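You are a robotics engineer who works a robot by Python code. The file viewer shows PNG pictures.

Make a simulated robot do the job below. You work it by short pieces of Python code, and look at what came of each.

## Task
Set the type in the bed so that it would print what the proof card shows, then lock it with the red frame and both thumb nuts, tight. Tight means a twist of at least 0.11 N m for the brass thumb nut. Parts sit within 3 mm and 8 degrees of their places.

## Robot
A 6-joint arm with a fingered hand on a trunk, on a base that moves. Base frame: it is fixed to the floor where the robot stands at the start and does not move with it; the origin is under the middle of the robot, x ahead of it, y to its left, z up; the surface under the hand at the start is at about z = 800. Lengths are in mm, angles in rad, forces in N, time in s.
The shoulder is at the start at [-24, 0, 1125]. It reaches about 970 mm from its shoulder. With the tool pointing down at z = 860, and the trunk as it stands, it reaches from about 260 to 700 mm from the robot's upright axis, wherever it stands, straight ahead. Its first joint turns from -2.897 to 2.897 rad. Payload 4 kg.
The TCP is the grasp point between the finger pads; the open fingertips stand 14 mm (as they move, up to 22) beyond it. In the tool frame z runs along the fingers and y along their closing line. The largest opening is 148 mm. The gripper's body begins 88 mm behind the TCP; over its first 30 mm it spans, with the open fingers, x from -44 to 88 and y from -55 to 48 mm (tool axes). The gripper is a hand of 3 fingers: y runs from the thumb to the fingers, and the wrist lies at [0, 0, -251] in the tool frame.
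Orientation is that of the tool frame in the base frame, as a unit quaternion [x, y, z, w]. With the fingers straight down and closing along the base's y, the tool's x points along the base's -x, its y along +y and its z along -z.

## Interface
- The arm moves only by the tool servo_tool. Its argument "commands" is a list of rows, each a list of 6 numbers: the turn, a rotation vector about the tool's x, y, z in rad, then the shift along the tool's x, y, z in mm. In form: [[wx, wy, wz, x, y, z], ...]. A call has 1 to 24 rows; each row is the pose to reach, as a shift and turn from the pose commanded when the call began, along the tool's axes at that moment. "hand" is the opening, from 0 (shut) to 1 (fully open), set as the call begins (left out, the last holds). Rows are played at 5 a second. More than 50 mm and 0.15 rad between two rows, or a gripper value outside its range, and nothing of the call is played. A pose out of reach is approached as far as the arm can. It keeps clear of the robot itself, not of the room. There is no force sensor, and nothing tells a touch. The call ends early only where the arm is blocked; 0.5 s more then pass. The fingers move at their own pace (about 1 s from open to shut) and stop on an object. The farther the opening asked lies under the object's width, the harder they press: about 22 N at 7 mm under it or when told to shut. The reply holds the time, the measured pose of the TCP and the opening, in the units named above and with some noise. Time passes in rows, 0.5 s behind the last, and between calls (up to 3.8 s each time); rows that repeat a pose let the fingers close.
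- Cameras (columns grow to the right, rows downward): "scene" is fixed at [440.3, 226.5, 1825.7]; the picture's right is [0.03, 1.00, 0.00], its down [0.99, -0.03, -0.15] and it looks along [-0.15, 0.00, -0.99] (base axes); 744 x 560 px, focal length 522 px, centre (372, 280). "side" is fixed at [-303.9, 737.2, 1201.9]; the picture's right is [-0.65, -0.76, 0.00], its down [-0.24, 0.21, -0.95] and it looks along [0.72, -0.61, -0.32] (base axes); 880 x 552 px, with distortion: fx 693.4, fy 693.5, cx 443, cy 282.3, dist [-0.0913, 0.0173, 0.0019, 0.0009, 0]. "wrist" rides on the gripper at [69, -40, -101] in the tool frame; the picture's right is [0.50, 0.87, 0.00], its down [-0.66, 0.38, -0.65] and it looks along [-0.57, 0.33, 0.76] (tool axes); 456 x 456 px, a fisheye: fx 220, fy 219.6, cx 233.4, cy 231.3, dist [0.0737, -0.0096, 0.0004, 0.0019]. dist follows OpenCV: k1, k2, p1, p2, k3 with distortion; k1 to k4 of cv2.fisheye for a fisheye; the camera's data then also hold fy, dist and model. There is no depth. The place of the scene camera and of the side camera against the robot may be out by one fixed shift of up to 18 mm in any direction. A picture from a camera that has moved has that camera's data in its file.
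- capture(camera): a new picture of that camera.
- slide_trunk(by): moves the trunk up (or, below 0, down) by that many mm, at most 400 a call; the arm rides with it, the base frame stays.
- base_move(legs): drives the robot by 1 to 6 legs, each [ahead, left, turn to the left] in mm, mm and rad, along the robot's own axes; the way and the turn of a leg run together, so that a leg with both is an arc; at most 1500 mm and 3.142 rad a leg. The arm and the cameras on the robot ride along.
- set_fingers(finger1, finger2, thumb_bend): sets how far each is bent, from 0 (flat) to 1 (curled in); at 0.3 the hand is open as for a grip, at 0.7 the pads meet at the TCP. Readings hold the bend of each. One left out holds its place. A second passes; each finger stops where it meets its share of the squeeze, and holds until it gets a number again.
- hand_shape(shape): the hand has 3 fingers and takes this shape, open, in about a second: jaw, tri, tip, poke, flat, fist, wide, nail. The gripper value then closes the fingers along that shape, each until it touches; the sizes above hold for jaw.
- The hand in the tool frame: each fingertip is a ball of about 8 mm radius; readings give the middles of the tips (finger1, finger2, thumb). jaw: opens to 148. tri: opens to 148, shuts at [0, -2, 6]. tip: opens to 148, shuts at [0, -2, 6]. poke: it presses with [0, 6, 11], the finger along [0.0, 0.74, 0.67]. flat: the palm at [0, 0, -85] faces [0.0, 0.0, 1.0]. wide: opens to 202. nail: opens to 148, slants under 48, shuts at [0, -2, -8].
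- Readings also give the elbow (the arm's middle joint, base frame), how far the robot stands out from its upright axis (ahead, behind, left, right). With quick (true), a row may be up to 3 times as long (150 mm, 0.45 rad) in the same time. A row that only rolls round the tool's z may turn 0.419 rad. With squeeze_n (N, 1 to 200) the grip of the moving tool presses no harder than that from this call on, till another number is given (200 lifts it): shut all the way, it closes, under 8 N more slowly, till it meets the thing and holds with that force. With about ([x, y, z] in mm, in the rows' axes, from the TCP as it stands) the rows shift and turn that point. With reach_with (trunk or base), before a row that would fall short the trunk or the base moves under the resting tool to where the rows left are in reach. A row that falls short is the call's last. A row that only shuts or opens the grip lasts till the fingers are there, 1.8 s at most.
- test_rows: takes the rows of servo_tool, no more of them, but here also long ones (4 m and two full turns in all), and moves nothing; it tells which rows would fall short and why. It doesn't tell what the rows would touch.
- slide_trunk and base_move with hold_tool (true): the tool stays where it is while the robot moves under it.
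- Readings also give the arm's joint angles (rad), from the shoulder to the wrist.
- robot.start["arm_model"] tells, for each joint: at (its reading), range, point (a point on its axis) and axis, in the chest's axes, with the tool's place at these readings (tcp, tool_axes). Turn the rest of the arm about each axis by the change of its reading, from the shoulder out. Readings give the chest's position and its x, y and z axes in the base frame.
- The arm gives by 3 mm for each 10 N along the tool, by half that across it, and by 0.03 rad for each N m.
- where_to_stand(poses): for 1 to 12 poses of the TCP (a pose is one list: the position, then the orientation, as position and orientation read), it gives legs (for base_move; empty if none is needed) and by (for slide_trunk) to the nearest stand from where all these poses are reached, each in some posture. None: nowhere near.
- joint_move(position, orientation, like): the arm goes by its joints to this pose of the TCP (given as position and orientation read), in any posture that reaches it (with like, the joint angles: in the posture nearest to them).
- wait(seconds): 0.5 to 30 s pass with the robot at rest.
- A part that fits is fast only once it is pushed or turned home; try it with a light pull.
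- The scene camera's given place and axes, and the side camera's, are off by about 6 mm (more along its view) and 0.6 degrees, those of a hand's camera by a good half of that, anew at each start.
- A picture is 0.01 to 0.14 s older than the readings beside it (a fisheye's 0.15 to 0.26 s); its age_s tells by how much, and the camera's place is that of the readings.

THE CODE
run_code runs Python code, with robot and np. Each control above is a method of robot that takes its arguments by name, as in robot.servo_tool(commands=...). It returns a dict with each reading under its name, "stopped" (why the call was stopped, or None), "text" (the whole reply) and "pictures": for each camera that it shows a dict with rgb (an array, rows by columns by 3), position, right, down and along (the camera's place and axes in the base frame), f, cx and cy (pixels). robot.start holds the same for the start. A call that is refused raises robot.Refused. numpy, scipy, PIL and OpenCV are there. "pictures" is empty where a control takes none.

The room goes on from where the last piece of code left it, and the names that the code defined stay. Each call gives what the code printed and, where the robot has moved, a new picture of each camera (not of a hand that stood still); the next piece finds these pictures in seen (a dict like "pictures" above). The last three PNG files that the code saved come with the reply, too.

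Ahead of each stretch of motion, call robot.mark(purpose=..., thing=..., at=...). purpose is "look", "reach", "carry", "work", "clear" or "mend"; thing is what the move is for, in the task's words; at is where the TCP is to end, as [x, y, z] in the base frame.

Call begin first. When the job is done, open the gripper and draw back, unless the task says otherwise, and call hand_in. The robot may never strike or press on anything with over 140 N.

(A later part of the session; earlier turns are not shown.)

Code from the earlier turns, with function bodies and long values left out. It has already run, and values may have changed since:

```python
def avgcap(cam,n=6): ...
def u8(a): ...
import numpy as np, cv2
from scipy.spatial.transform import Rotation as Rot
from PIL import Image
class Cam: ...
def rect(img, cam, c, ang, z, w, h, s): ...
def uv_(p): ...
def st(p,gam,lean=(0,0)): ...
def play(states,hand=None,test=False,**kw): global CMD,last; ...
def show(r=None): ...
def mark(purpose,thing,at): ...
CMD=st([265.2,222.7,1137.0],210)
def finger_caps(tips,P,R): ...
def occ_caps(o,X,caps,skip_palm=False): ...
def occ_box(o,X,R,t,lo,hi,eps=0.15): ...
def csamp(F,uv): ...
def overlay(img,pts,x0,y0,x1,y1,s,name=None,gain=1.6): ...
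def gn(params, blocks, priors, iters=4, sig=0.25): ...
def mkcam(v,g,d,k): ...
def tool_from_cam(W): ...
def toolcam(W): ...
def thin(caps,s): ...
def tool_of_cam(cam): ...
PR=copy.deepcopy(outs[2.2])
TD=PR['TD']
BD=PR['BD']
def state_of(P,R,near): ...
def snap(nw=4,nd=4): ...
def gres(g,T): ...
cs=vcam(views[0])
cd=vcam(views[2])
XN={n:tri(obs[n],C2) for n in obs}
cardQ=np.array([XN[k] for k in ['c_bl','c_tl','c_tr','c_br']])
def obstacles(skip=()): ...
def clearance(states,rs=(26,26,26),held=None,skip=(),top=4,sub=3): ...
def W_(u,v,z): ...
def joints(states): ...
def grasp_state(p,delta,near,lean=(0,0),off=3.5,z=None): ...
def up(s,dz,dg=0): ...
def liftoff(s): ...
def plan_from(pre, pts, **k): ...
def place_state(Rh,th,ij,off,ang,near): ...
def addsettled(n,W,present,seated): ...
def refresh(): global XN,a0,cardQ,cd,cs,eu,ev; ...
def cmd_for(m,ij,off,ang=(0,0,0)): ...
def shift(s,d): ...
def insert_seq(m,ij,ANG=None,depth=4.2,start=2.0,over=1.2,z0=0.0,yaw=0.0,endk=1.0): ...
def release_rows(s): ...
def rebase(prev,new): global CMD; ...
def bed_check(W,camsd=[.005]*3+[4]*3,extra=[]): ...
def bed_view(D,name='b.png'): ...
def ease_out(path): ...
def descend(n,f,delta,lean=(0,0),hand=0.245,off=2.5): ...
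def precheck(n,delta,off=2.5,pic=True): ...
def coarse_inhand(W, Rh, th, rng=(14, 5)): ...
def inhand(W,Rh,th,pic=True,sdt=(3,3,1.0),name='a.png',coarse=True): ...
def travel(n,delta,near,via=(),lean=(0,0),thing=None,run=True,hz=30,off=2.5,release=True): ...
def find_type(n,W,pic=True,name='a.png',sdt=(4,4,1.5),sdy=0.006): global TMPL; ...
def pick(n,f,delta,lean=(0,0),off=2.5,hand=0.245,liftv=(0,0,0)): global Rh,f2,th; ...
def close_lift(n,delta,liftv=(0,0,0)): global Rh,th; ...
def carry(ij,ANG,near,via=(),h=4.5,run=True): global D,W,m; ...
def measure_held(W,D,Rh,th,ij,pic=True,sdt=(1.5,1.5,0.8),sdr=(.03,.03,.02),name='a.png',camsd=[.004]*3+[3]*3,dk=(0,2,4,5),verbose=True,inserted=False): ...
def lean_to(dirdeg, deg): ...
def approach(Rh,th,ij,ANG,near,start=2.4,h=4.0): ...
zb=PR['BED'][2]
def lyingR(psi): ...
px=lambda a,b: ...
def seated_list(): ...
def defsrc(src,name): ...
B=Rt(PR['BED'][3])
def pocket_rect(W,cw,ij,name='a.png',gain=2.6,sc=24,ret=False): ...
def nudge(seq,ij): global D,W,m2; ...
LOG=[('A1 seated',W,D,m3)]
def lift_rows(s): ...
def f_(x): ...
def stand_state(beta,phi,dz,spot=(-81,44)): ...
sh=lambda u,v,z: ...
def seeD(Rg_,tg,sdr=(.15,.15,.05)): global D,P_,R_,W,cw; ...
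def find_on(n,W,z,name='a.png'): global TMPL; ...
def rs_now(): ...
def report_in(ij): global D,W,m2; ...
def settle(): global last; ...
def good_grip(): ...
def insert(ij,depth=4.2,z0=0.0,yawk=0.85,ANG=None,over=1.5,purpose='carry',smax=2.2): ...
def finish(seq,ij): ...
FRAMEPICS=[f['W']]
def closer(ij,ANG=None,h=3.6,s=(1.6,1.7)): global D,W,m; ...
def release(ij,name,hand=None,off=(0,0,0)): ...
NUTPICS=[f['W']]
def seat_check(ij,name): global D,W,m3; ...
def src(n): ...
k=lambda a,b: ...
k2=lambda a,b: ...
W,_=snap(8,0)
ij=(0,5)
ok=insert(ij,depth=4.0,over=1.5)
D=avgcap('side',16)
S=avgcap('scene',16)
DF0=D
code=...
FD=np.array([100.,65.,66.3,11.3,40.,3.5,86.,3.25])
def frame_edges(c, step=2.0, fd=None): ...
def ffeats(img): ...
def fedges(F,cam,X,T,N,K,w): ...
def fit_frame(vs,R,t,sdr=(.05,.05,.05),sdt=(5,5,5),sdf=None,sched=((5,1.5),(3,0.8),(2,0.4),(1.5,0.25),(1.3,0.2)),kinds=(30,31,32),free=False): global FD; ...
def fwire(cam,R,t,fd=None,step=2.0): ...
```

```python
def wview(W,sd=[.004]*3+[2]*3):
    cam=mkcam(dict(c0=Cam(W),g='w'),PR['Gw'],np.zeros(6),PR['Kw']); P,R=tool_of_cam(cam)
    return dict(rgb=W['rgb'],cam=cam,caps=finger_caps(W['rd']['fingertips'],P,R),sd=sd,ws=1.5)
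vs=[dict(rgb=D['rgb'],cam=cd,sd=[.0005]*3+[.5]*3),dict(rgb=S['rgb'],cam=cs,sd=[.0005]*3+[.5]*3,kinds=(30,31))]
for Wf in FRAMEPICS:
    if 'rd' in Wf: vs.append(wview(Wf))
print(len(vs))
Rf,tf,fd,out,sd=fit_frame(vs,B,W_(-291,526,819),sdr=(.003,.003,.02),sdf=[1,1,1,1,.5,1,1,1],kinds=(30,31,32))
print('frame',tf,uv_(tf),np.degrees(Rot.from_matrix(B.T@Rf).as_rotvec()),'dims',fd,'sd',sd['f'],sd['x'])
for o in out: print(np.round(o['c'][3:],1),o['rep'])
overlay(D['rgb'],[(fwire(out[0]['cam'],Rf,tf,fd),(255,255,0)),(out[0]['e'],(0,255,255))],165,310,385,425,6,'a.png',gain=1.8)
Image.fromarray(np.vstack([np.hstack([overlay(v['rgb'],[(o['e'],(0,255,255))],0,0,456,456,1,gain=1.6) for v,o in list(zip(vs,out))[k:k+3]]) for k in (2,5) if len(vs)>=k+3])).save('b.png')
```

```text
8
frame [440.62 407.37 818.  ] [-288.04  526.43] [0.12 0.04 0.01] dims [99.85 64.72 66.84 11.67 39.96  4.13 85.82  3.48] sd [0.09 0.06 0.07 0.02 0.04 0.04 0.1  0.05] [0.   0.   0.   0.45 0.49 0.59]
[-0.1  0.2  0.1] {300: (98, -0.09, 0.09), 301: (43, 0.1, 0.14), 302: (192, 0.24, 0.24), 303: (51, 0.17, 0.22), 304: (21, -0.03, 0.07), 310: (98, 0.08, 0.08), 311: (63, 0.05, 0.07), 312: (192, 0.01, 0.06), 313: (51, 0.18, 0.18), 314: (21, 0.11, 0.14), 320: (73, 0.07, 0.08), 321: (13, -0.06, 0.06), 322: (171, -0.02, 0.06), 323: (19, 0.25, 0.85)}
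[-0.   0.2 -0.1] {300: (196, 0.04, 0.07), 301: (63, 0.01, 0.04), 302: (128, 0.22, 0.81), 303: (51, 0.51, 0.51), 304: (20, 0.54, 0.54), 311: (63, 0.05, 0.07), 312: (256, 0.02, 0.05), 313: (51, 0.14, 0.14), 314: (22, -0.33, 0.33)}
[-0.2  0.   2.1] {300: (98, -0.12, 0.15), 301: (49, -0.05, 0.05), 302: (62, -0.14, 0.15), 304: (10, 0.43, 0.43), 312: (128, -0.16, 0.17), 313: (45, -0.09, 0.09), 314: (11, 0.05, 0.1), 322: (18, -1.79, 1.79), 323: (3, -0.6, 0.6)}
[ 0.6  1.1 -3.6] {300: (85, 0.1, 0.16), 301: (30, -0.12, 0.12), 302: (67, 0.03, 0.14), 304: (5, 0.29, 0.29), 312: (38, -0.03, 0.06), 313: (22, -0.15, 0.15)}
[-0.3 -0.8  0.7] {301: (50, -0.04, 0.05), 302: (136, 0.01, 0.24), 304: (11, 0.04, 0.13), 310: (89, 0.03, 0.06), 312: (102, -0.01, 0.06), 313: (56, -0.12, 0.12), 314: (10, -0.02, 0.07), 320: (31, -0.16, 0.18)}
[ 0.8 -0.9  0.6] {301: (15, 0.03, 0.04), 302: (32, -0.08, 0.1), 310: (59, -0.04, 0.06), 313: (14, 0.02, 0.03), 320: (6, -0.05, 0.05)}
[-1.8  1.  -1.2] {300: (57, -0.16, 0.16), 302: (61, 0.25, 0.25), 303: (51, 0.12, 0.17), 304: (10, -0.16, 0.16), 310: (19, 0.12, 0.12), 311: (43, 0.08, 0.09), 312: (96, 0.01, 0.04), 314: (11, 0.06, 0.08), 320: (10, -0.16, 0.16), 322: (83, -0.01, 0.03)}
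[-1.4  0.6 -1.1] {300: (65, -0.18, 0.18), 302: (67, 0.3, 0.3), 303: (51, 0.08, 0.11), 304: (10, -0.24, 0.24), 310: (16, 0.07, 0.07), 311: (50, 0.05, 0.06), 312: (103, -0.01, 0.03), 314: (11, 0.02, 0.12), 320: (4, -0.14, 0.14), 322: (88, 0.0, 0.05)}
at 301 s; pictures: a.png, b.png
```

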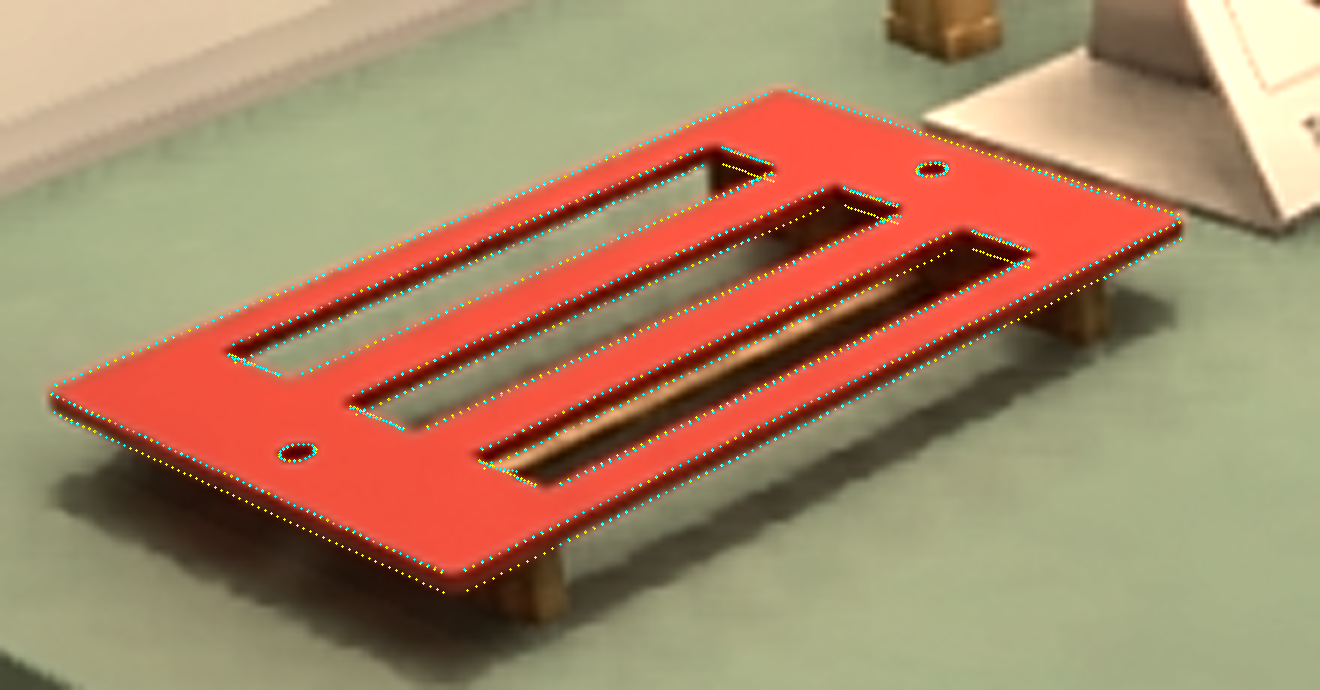

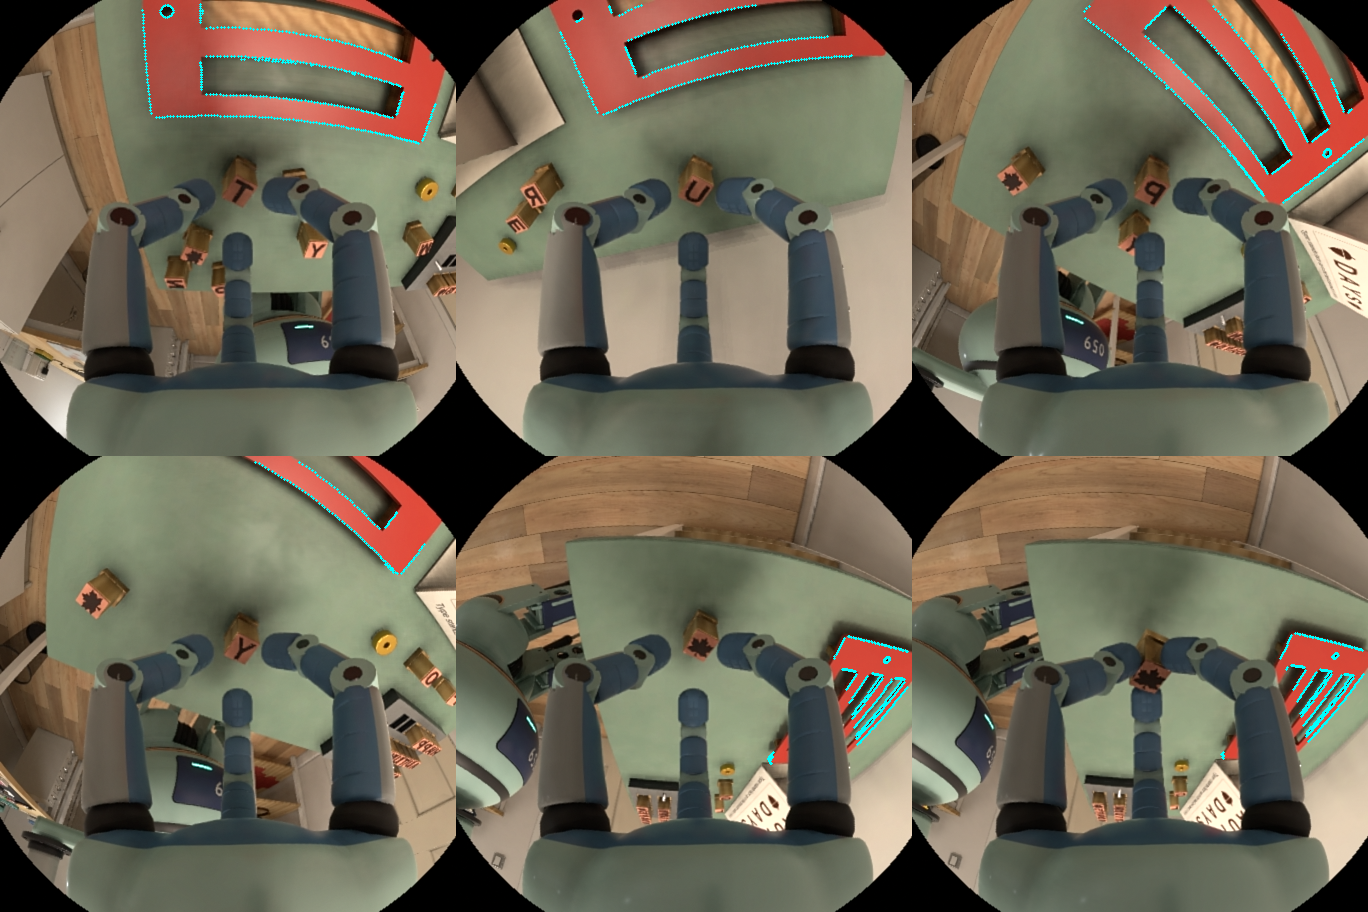

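```python
FD=np.array([100.,65.,66.7,11.5,40.,4.0,86.,3.3]); RF,TF=B.copy(),tf.copy()
THING='red frame'; G0=PR['BED'][3]+30
hov=st(W_(-288-24,526.4,872),G0); a=up(CMD,44); a[4:]*=0.2
path=ease_out(plan_from(lift_rows(CMD),[a,st(W_(-190,425,895),G0),up(hov,14),hov],blend=60,wmax=8.4))
print(len(path),clearance(path[1:],(24.7,)*3,top=4),joints(path)); print('wide',clearance([hov],(109,)*3,top=3))
mark('reach',THING,up(hov,-52)); play(path)
last=robot.hand_shape(shape='wide'); print(last['text'][:600]); show()
W,D=snap(6,10); bed_view(D)
```

```text
14 [('(0, 5)', (16.6, 0.0, 0)), ('(0, 4)', (17.0, 0.0, 0)), ('(1, 5)', (18.2, 0.0, 19)), ('(1, 4)', (18.9, 0.0, 19))] j4 1.69..2.22 j5 -0.35..-0.05 j6 0.45..0.69 j7 1.33..1.90 err 0.0
wide [('frame', (43.8, 0.0, 0)), ('table', (57.5, 0.0, 0)), ('nut1', (112.3, 0.0, 19))]
clock: 304.6
position: [435.0, 429.1, 872.3]
orientation: [0.993, 0.12, 0.002, 0.001]
finger_gap: 167.6
shape: wide
bend: [0.07, 0.07, 0.32]
fingertips: [[93.7, 53.9, -9.5], [-93.4, 53.6, -9.7], [0.1, -102.8, -7.3]]
joint angles: [-0.497, 0.653, 0.0, 1.691, -0.105, 0.681, 1.906]
elbow: [225.9, 298.2, 1367.4]
trunk travel left (down, up): [-275.0, 42.0]
robot x, y, heading: [-10.3, 176.0, -0.002]
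stands out: [563.0, 278.0, 366.0, 260.0]
chest position: [-65.6, 176.8, 1128.6]
chest axes: [[0.9912, -0.0016, -0.1322], [0.0016, 1.0, 0.0], [0.1322, -0.0002, 0.9912]]
t 304.6 cmd [434.77 430.6  872.    44.07   0.     0.  ] meas-cmd [ 0.23 -1.5   0.3  -0.29 -0.09 -0.24] gap 167.6 tips [[93.7, 53.9, -9.5], [-93.4, 53.6, -9.7], [0.1, -102.8, -7.3]] q [-0.497, 0.653, 0.0, 1.691, -0.105, 0.681, 1.906] chest [-65.6, 176.8, 1128.6]
at 305 s; pictures: scene, wrist, side, b.png
```

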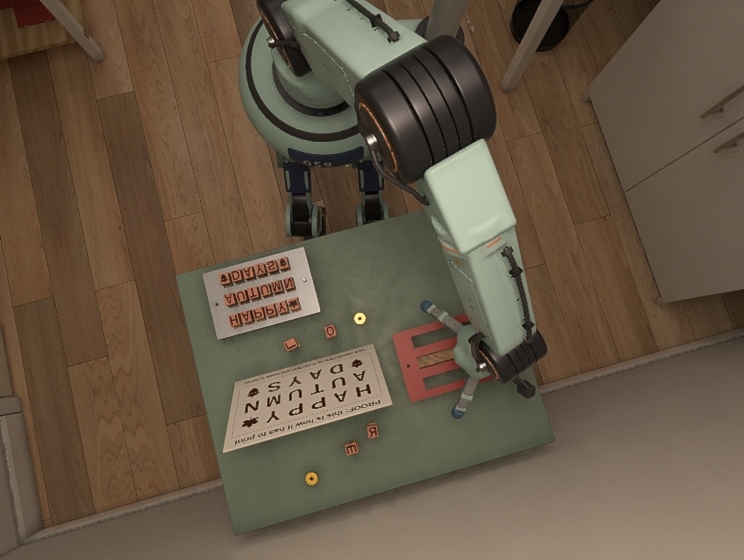

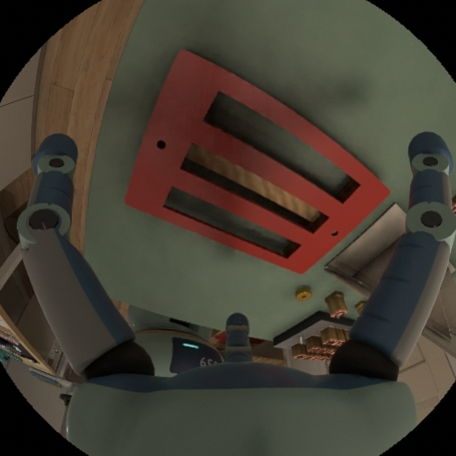

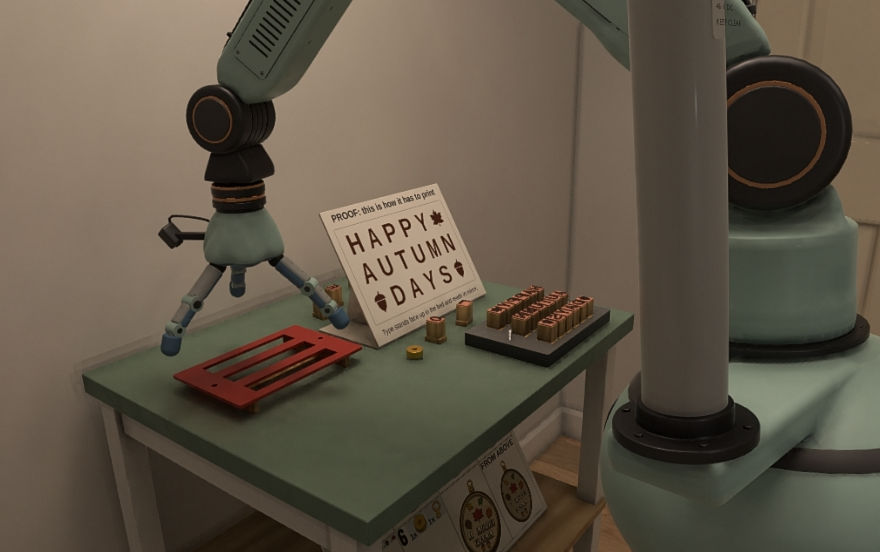

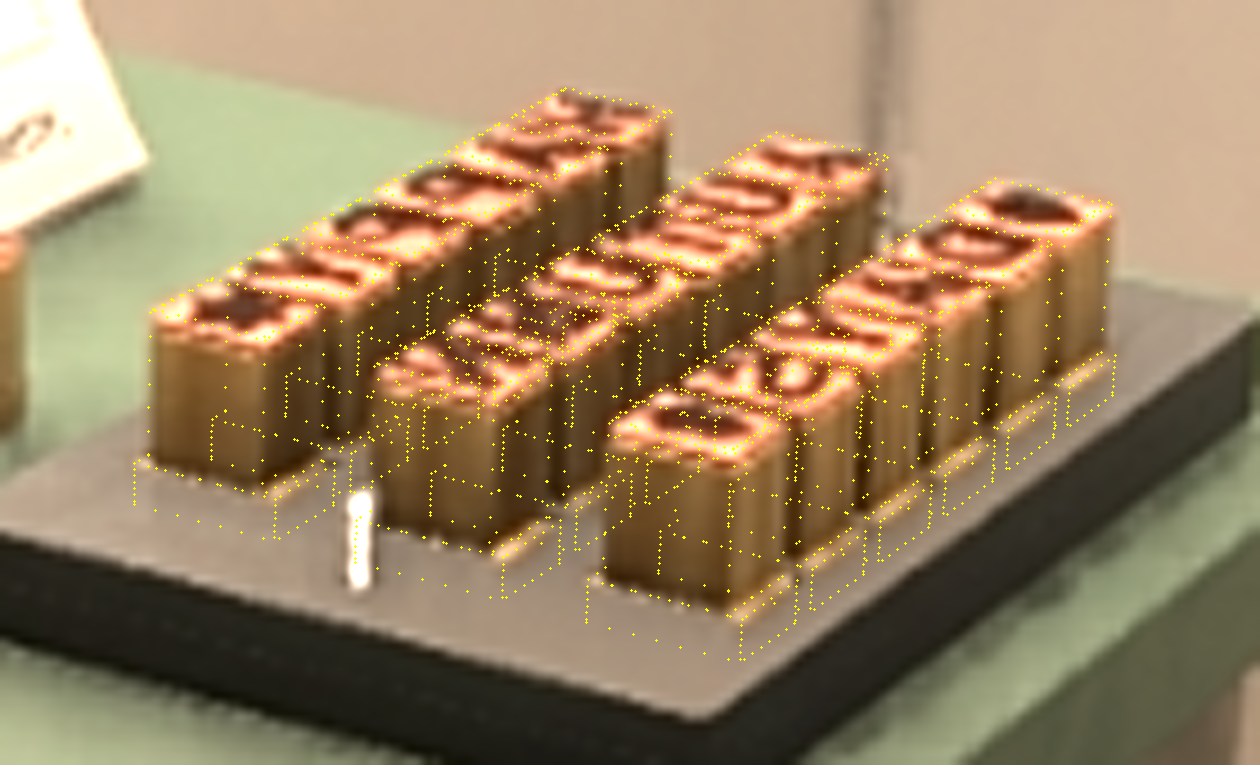

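```python
r=robot.capture(camera='wrist'); print(r.keys(), r['text'][:400])
S=avgcap('scene',12); W,D=snap(8,10)
i1=u8(1.5*rect(S['rgb'],cs,PR['BED'][:3],np.radians(PR['BED'][3]-90),zb+25.6,170,130,4))[:,::-1]
Q=np.array(cardQ); uu,vv=np.meshgrid(np.linspace(0,1,700),np.linspace(1,0,520)); X=Q[0]+uu[...,None]*(Q[3]-Q[0])+vv[...,None]*(Q[1]-Q[0]); p=cd.proj(X).astype(np.float32)
i2=u8(1.3*cv2.remap(np.asarray(DF0['rgb'],np.float32),p[...,0],p[...,1],cv2.INTER_CUBIC)); Image.fromarray(np.hstack([i1,i2])).save('a.png')
P_,R_=tool_from_cam(W); tips=np.array(last['fingertips'])@R_.T+P_
overlay(D['rgb'],[(cd.proj(tips),(255,255,0))],150,230,360,370,6,'b.png',gain=1.8)
```

```text
dict_keys(['stopped', 'text', 'taken', 'pictures']) taken
at 305 s; pictures: a.png, b.png
```

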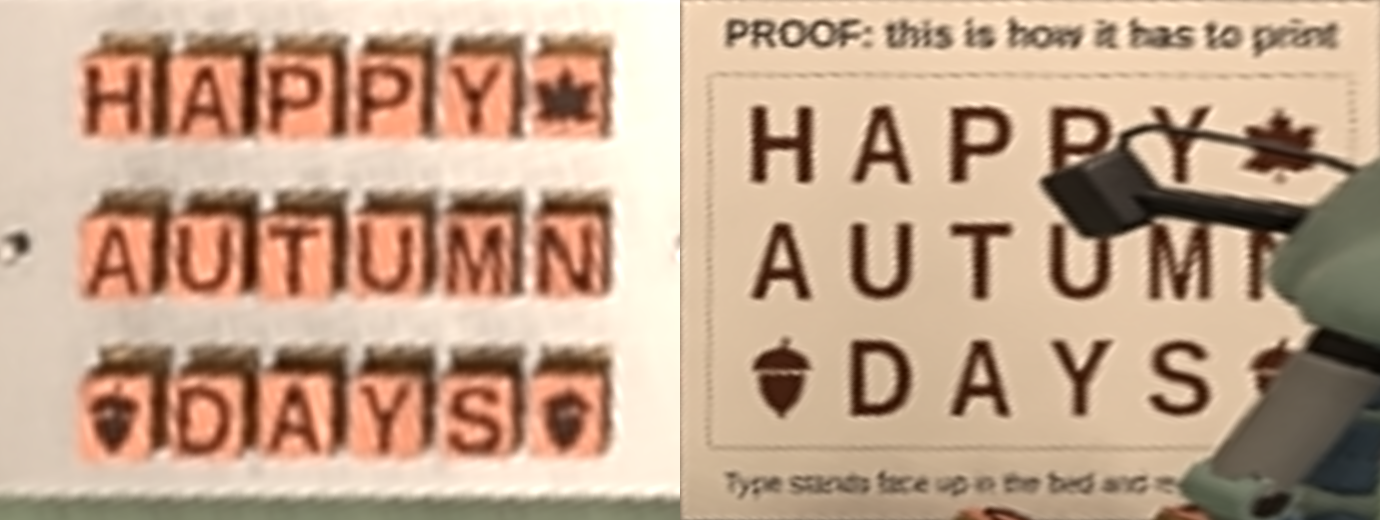

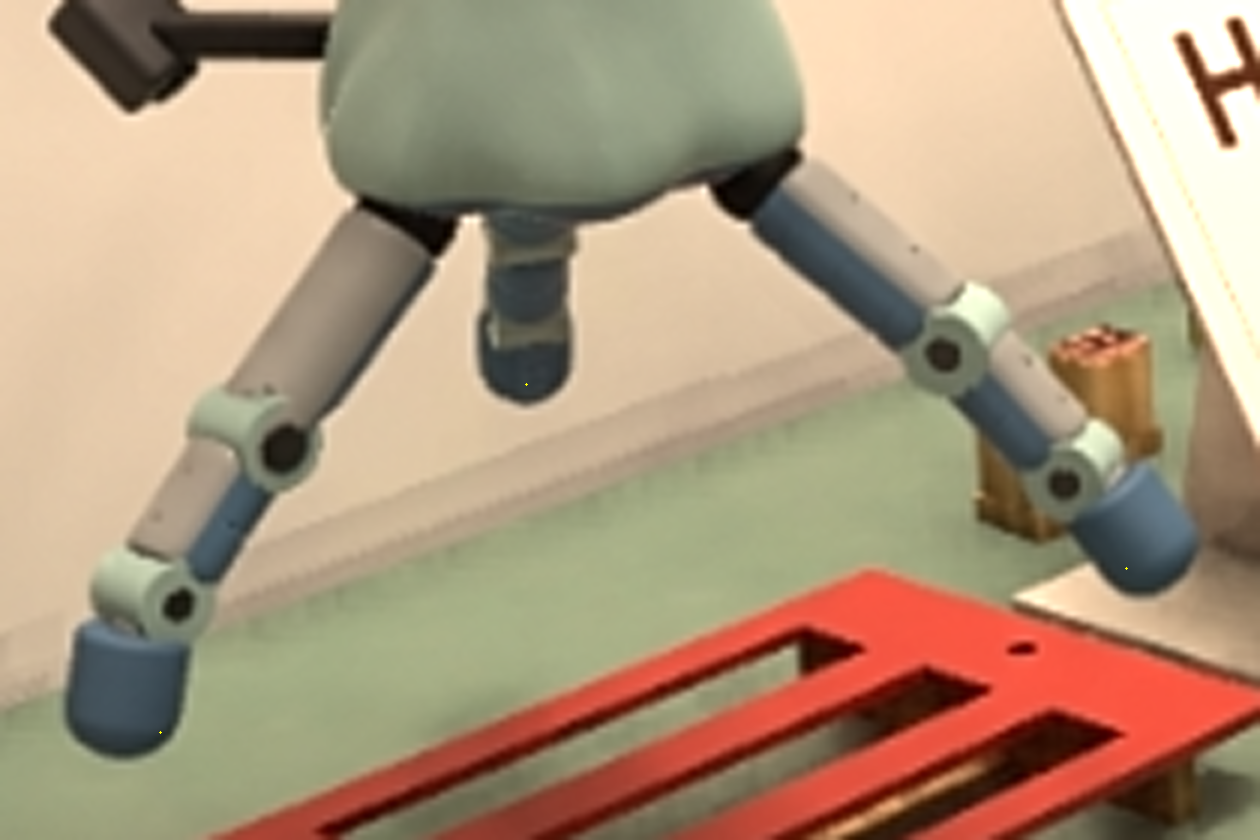

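```python
def onplane(cam,px_,P,n):
    a=cam.onz(np.array([px_],float),900.)[0]; d=a-cam.t; return cam.t+d*((P-cam.t)@n)/(d@n)
for nm,ang,pts in (('thumb',270,[(400,225),(250,436),(148,595),(125,700)]),('f2',150,[(765,190),(960,333),(1081,465),(1143,543)])):
    e=R_@[np.cos(np.radians(ang)),np.sin(np.radians(ang)),0]; n=np.cross(e,R_[:,2]); o=[]
    for x,y in pts:
        X=onplane(cd,((x+.5)/6-.5+150,(y+.5)/6-.5+230),P_,n)-P_; o.append((X@e,X@R_[:,2]))
    o=np.array(o); d=np.diff(o,axis=0); print(nm,np.round(o,1).tolist(),'len',np.linalg.norm(d,axis=1).round(1),'slant',np.degrees(np.arctan2(d[:,0],d[:,1])).round(1))
v=wview(W); v['sd']=[1e-6]*3+[1e-4]*3; Rq,tq,_,out,sd=fit_frame([v],RF,TF); print('frame by wrist',(tq-TF)@B,np.degrees(Rot.from_matrix(B.T@Rq).as_rotvec()),out[0]['rep'])
overlay(W['rgb'],[(fwire(v['cam'],Rq,tq),(255,255,0)),(out[0]['e'],(0,255,255))],0,20,456,400,3,'a.png',gain=1.8)
print([ (np.round(np.hypot(*l[1]['fingertips'][0][:2])),l[1].get('bend')) for l in LOG if len(l)==2 and 'bend' in l[1]][-4:], last.keys())
```

```text
thumb [[38.7, -87.5], [76.1, -56.8], [101.2, -33.7], [108.8, -15.8]] len [48.5 34.  19.5] slant [50.6 47.5 22.9]
f2 [[40.4, -85.5], [77.4, -57.4], [99.9, -30.9], [111.4, -15.0]] len [46.4 34.8 19.6] slant [52.8 40.3 35.8]
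frame by wrist [0.82 0.69 0.75] [-0.17 -0.16  0.07] {300: (98, -0.02, 0.07), 301: (114, 0.09, 0.1), 302: (192, 0.32, 0.32), 304: (11, 0.29, 0.29), 310: (95, 0.09, 0.1), 312: (192, 0.12, 0.13), 313: (102, 0.2, 0.2), 314: (20, 0.12, 0.12), 320: (14, -1.48, 1.48), 322: (7, -0.07, 0.13)}
[(np.float64(17.0), [0.66, 0.65, 0.65]), (np.float64(17.0), [0.66, 0.64, 0.65]), (np.float64(21.0), [0.64, 0.63, 0.63]), (np.float64(25.0), [0.61, 0.61, 0.6])] dict_keys(['stopped', 'text', 'clock', 'position', 'orientation', 'finger_gap', 'shape', 'bend', 'fingertips', 'joint angles', 'elbow', 'trunk travel left (down, up)', 'robot x, y, heading', 'stands out', 'chest position', 'chest axes', 'pictures'])
at 305 s; pictures: a.png
```

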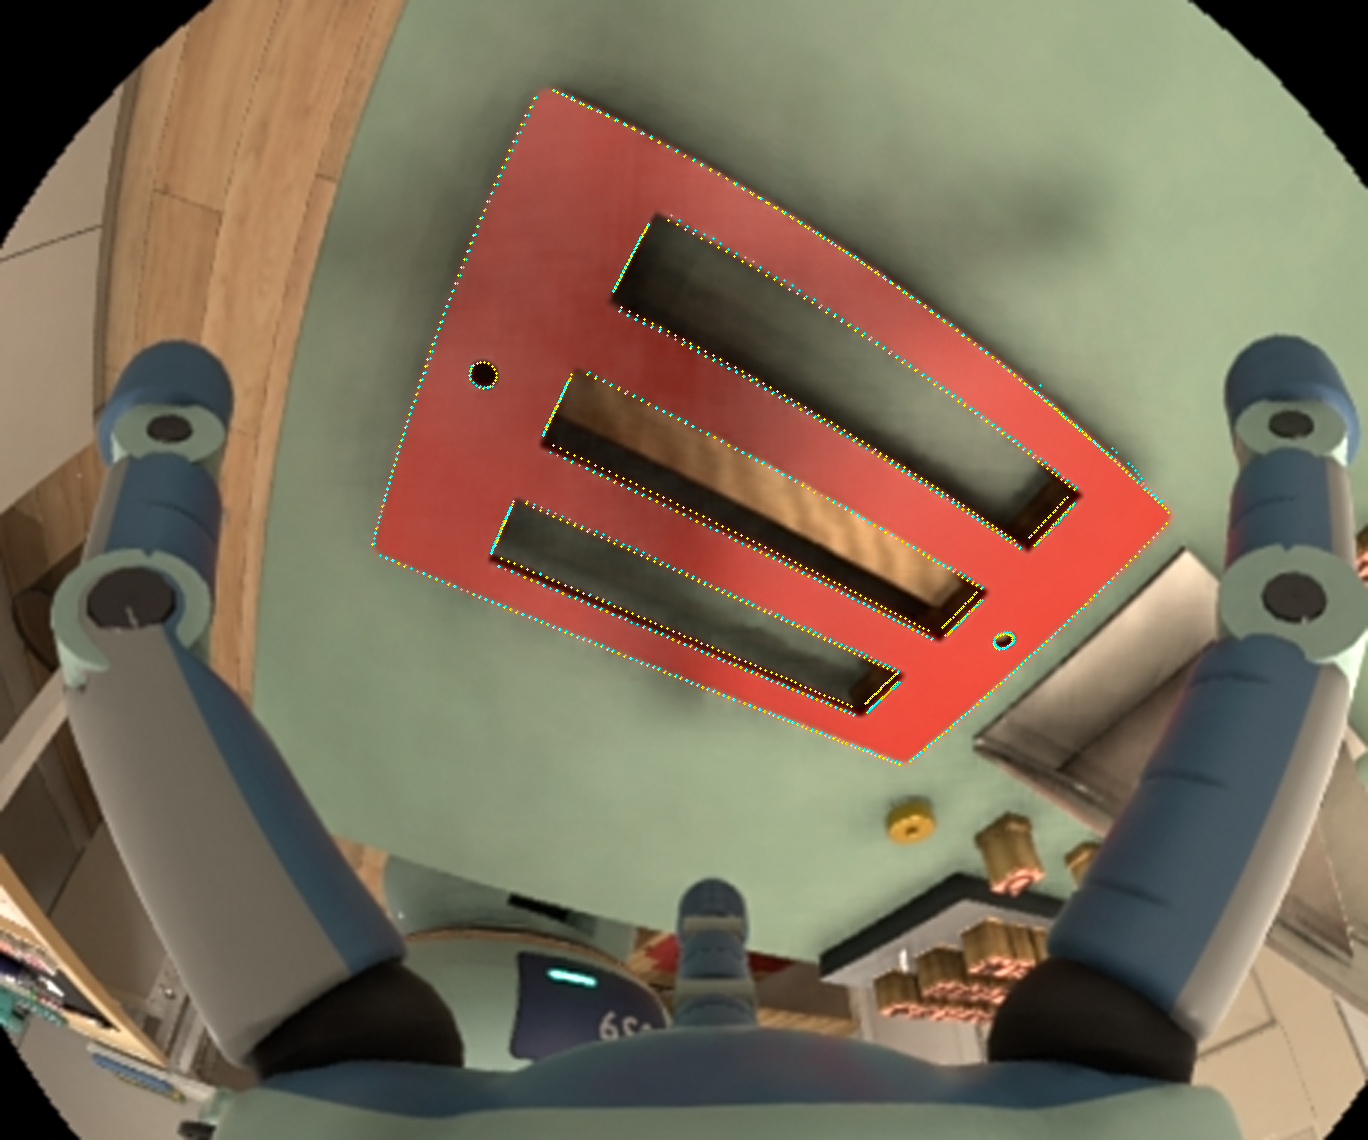

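```python
def frame_in_hand(W,R,t,**k):
    tc=toolcam(W); v=dict(rgb=W['rgb'],cam=tc,caps=thin(wcaps(W['rd']['fingertips'],np.zeros(3),np.eye(3)),-1),ws=1.3)
    Rq,tq,_,out,sd=fit_frame([v],R,t,**k); return Rq,tq,out[0],sd
def wcaps(tips,P,R):
    caps=[]
    for t in tips:
        t=np.array(t,float); r=np.hypot(t[0],t[1]); e=np.array([t[0],t[1],0])/r; b=np.array([39.,-86]); d=np.array([r,t[2]])-b; L_=np.linalg.norm(d); l1,l2=47,53.5
        a=(l1*l1-l2*l2+L_*L_)/(2*L_); h=np.sqrt(max(0,l1*l1-a*a)); k=b+d/L_*a+np.array([d[1],-d[0]])/L_*h
        f_=lambda q:P+R@(e*q[0]+np.array([0,0,q[1]]))
        caps+=[(f_(b),f_(k),14.5),(f_(k),P+R@t,12.5)]
    caps.append((P+R@np.array([0,0,-135.]),P+R@np.array([0,0,-400.]),60.)); return caps
Pv,Rv=tool_of_cam(v['cam']); err=state_of(Pv,Rv,CMD[3])-CMD; print('vis-cmd',err,'frame(wrist)',uv_(tq),tq[2])
tgt=0.5*(tq+TF); hd=np.degrees(np.arctan2(Rq[1,1],Rq[0,1]))
gs=st(np.r_[(tgt+B@[-26,0,0])[:2],822.5],hd+30); gs[:2]-=0.7*err[:2]; gs[3]-=err[3]; gs[4:]-=err[4:]; print(gs,joints([CMD,gs]))
c0=CMD.copy(); k=lambda a,b:gs+(c0-gs)*[a,a,b,a,a,a]
play([k(0.4,0.75),k(0,0.38),k(0,0.12),k(0,0.02),gs],hand=0.84,squeeze_n=18); settle(); show(); print(last['bend'])
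W,D=snap(6,10); Pv,Rv=tool_from_cam(W); RhF,thF,o,sd=frame_in_hand(W,Rv.T@RF,Rv.T@(TF-Pv)); print('in hand',thF,np.degrees(RhF[:2,2]),np.degrees(np.arctan2(RhF[1,1],RhF[0,1])),o['rep'])
print('tips in frame',np.round((np.array(last['fingertips'])-thF)@RhF,1))
overlay(W['rgb'],[(fwire(toolcam(W),RhF,thF),(255,255,0)),(o['e'],(0,255,255))],0,20,456,400,3,'a.png',gain=1.8)
tips=np.array(last['fingertips'])@Rv.T+Pv; overlay(D['rgb'],[(cd.proj(tips),(255,255,0))],160,280,370,420,6,'b.png',gain=1.8)
```

```text
vis-cmd [ 1.24  0.27  0.58 -0.26 -0.23 -0.14] frame(wrist) [-287.22  527.12] 818.7459621385782
[433.87 432.09 822.5   44.4    0.23   0.14] j4 1.68..1.69 j5 -0.10..-0.10 j6 0.60..0.68 j7 1.89..1.90 err 0.0
t 306.8 cmd [433.87 432.09 822.5   44.4    0.23   0.14] meas-cmd [ 0.13  0.01 -0.2  -0.04  0.15 -0.44] gap 167.8 tips [[79.8, 45.8, -0.4], [-80.0, 46.6, 0.1], [0.0, -93.3, -0.1]] q [-0.494, 0.747, 0.0, 1.688, -0.105, 0.586, 1.897] chest [-65.6, 176.8, 1128.6]
[0.21, 0.21, 0.16]
in hand [ 0.47 27.47  3.95] [ 0.37 -0.33] 0.20519953206780414 {300: (77, -0.04, 0.08), 301: (41, 0.2, 0.2), 302: (135, 0.6, 0.6), 303: (26, 0.65, 0.65), 310: (51, 0.01, 0.04), 312: (154, 0.15, 0.15), 313: (17, 0.11, 0.11), 314: (11, 0.42, 0.42), 322: (55, -0.16, 0.16)}
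tips in frame [[  18.1   79.4    4.8]
 [  19.4  -80.4    3.2]
 [-120.7   -0.9    4.7]]
at 307 s; pictures: scene, wrist, side, a.png, b.png
```

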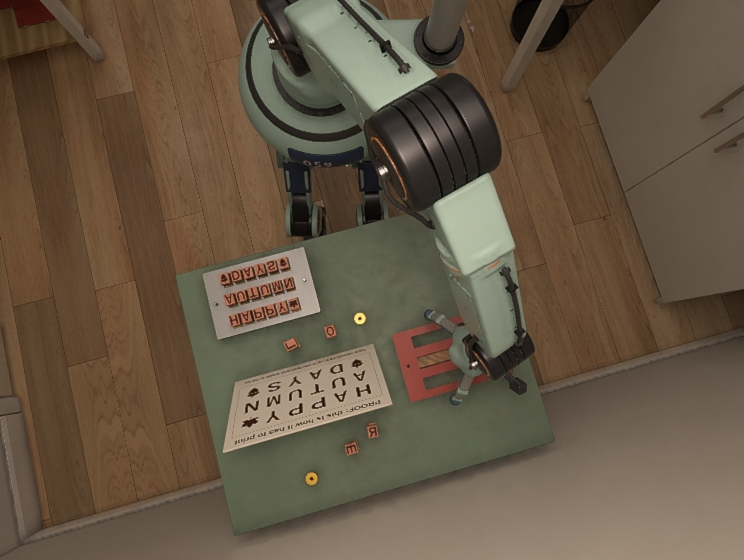

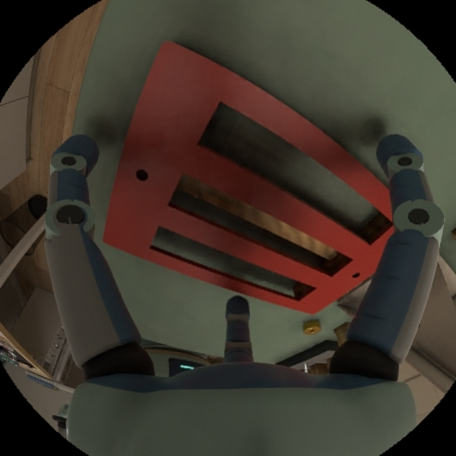

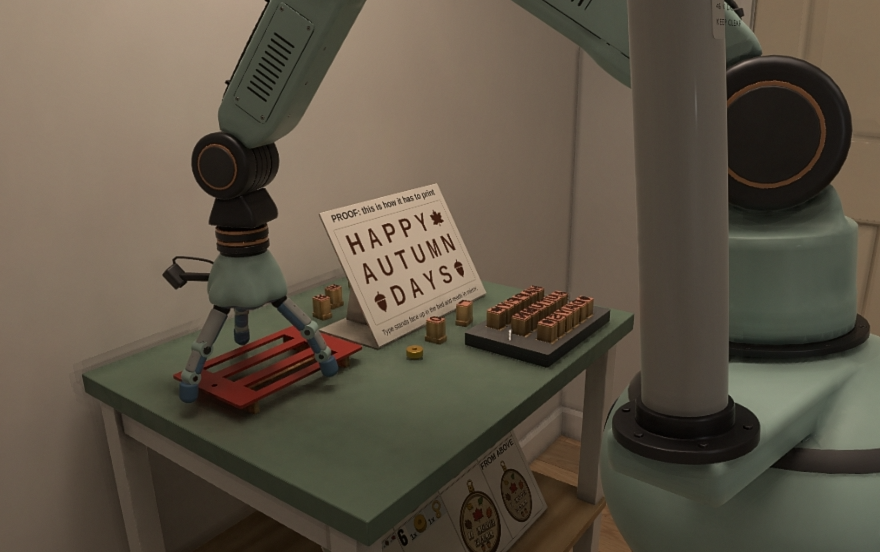

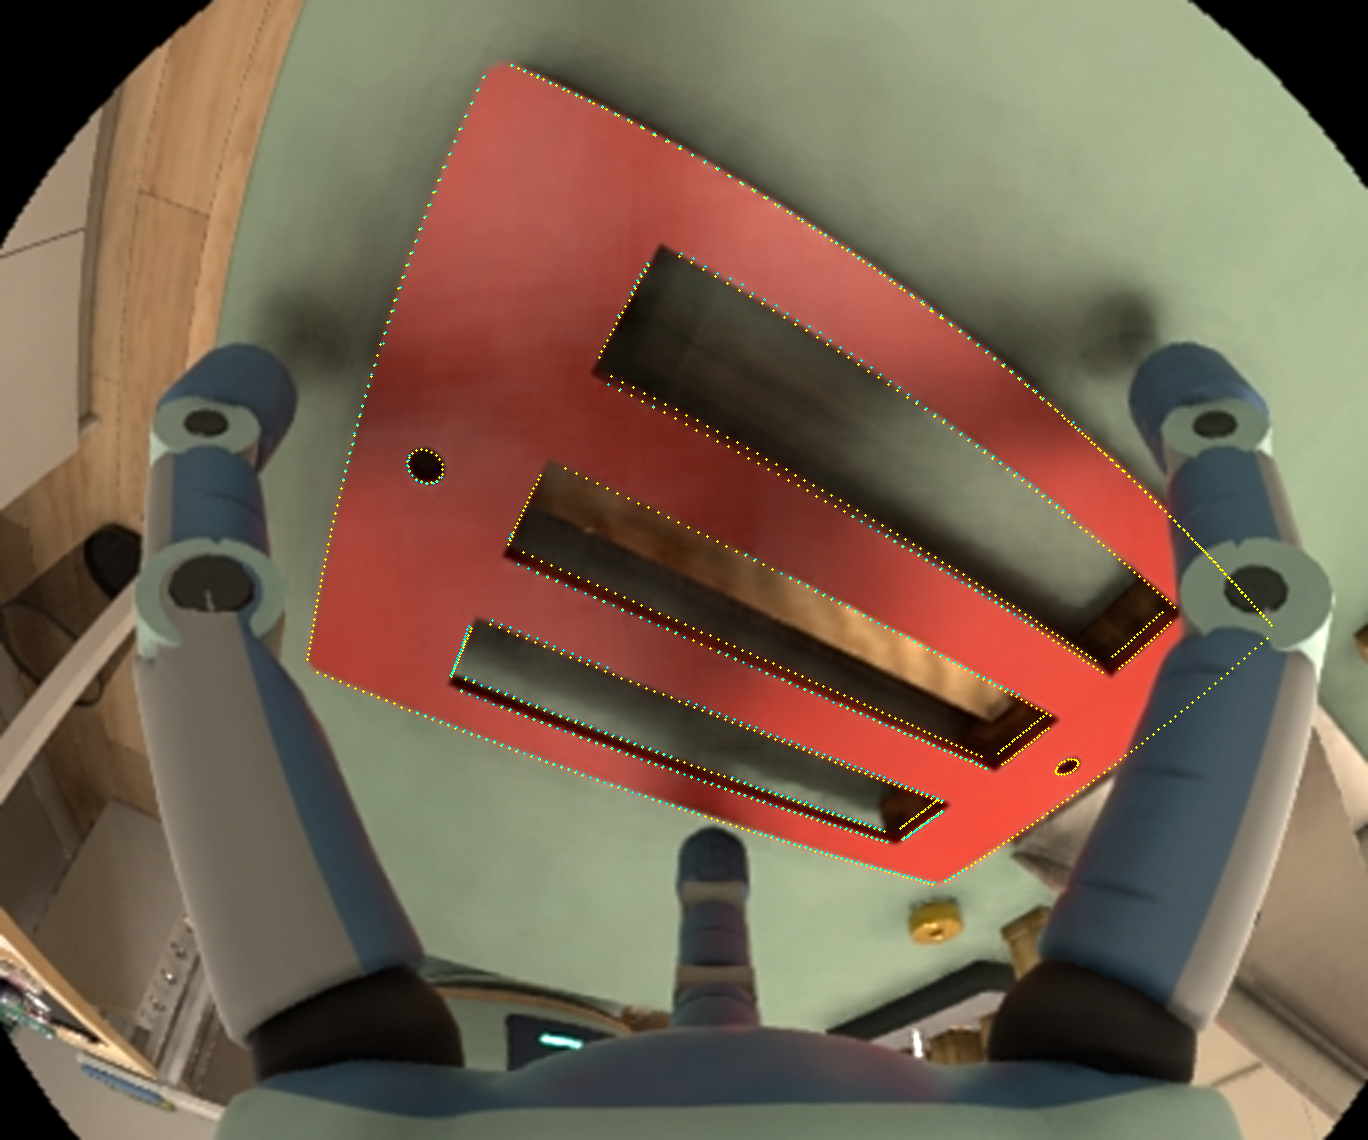

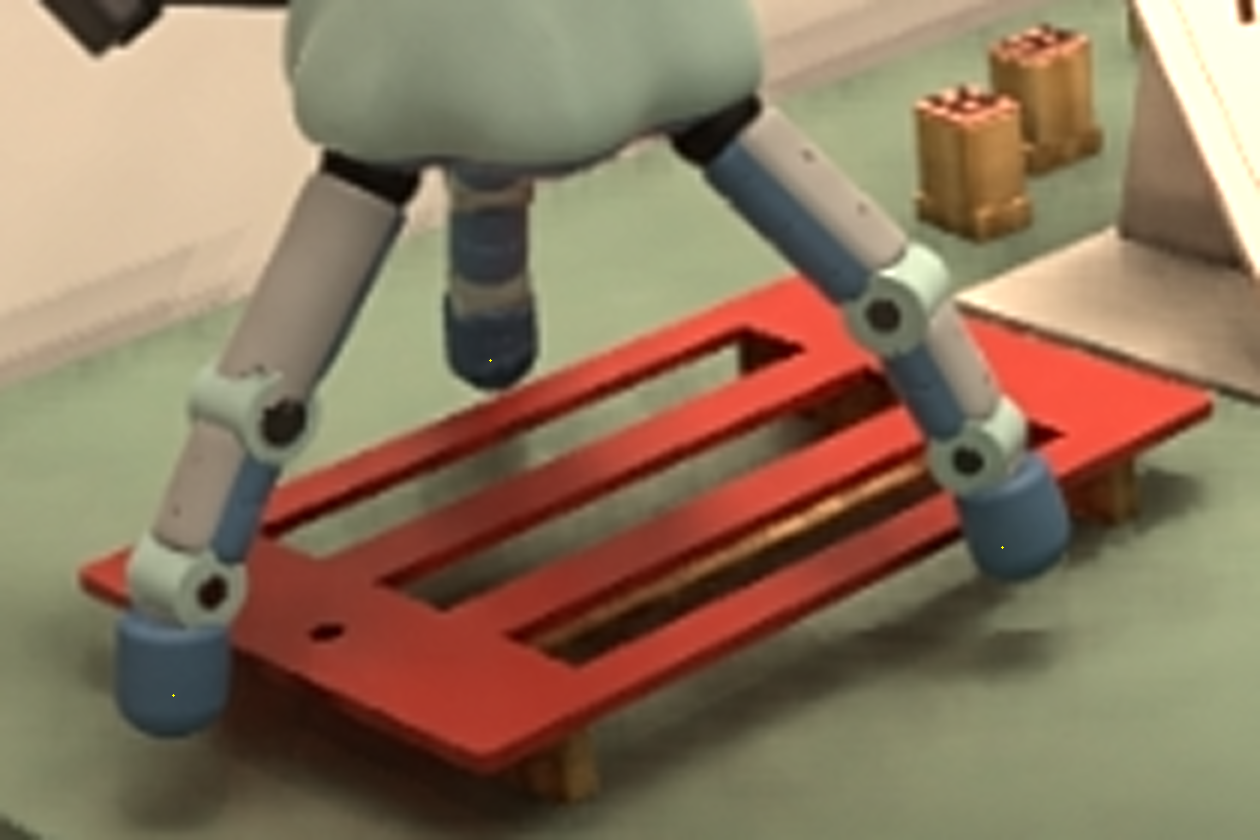

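```python
g2=CMD+np.r_[B@[1.3,0.4,-3.3],0,0,0]
play([g2,g2],hand=0.79)
mark('carry',THING,up(g2,16))
play([g2,g2,up(g2,3),up(g2,10),up(g2,15),up(g2,16)],hand=0.705,squeeze_n=18); settle(); show(); print(last['bend'])
W,D=snap(6,10); Pv,Rv=tool_from_cam(W); RhF,thF,o,sd=frame_in_hand(W,RhF,thF+[0,-1.5,-3.5]); print('in hand',thF,np.degrees(RhF[:2,2]),np.degrees(np.arctan2(RhF[1,1],RhF[0,1])),o['rep'])
print('tips in frame',np.round((np.array(last['fingertips'])-thF)@RhF,1))
overlay(W['rgb'],[(fwire(toolcam(W),RhF,thF),(255,255,0)),(o['e'],(0,255,255))],0,20,456,400,3,'a.png',gain=1.8)
tips=np.array(last['fingertips'])@Rv.T+Pv; overlay(D['rgb'],[(cd.proj(tips),(255,255,0)),(fwire(cd,Rv@RhF,Pv+Rv@thF,step=6),(0,255,255))],160,270,370,410,6,'b.png',gain=1.8)
```

```text
t 310.3 cmd [434.57 430.93 835.2   44.4    0.23   0.14] meas-cmd [ 0.03 -0.23  0.4  -0.04  0.25 -0.31] gap 143.4 tips [[72.0, 41.5, 5.0], [-70.5, 39.9, 5.5], [0.1, -79.0, 6.3]] q [-0.492, 0.719, 0.0, 1.696, -0.099, 0.604, 1.89] chest [-65.5, 176.9, 1128.6]
[0.3, 0.3, 0.31]
in hand [ 0.49 32.6   3.64] [ 0.63 -9.06] 0.06518419452985584 {300: (67, -0.1, 0.13), 301: (4, 0.02, 0.06), 302: (130, 0.2, 0.24), 310: (56, 0.03, 0.06), 312: (139, 0.14, 0.14), 314: (3, -0.67, 0.67), 320: (7, 0.47, 0.47), 322: (95, -0.12, 0.12), 323: (11, 0.06, 0.06)}
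tips in frame [[   8.6   71.5   -2. ]
 [   6.9  -71.    -3.8]
 [-110.6   -0.5   15. ]]
at 310 s; pictures: scene, wrist, side, a.png, b.png
```

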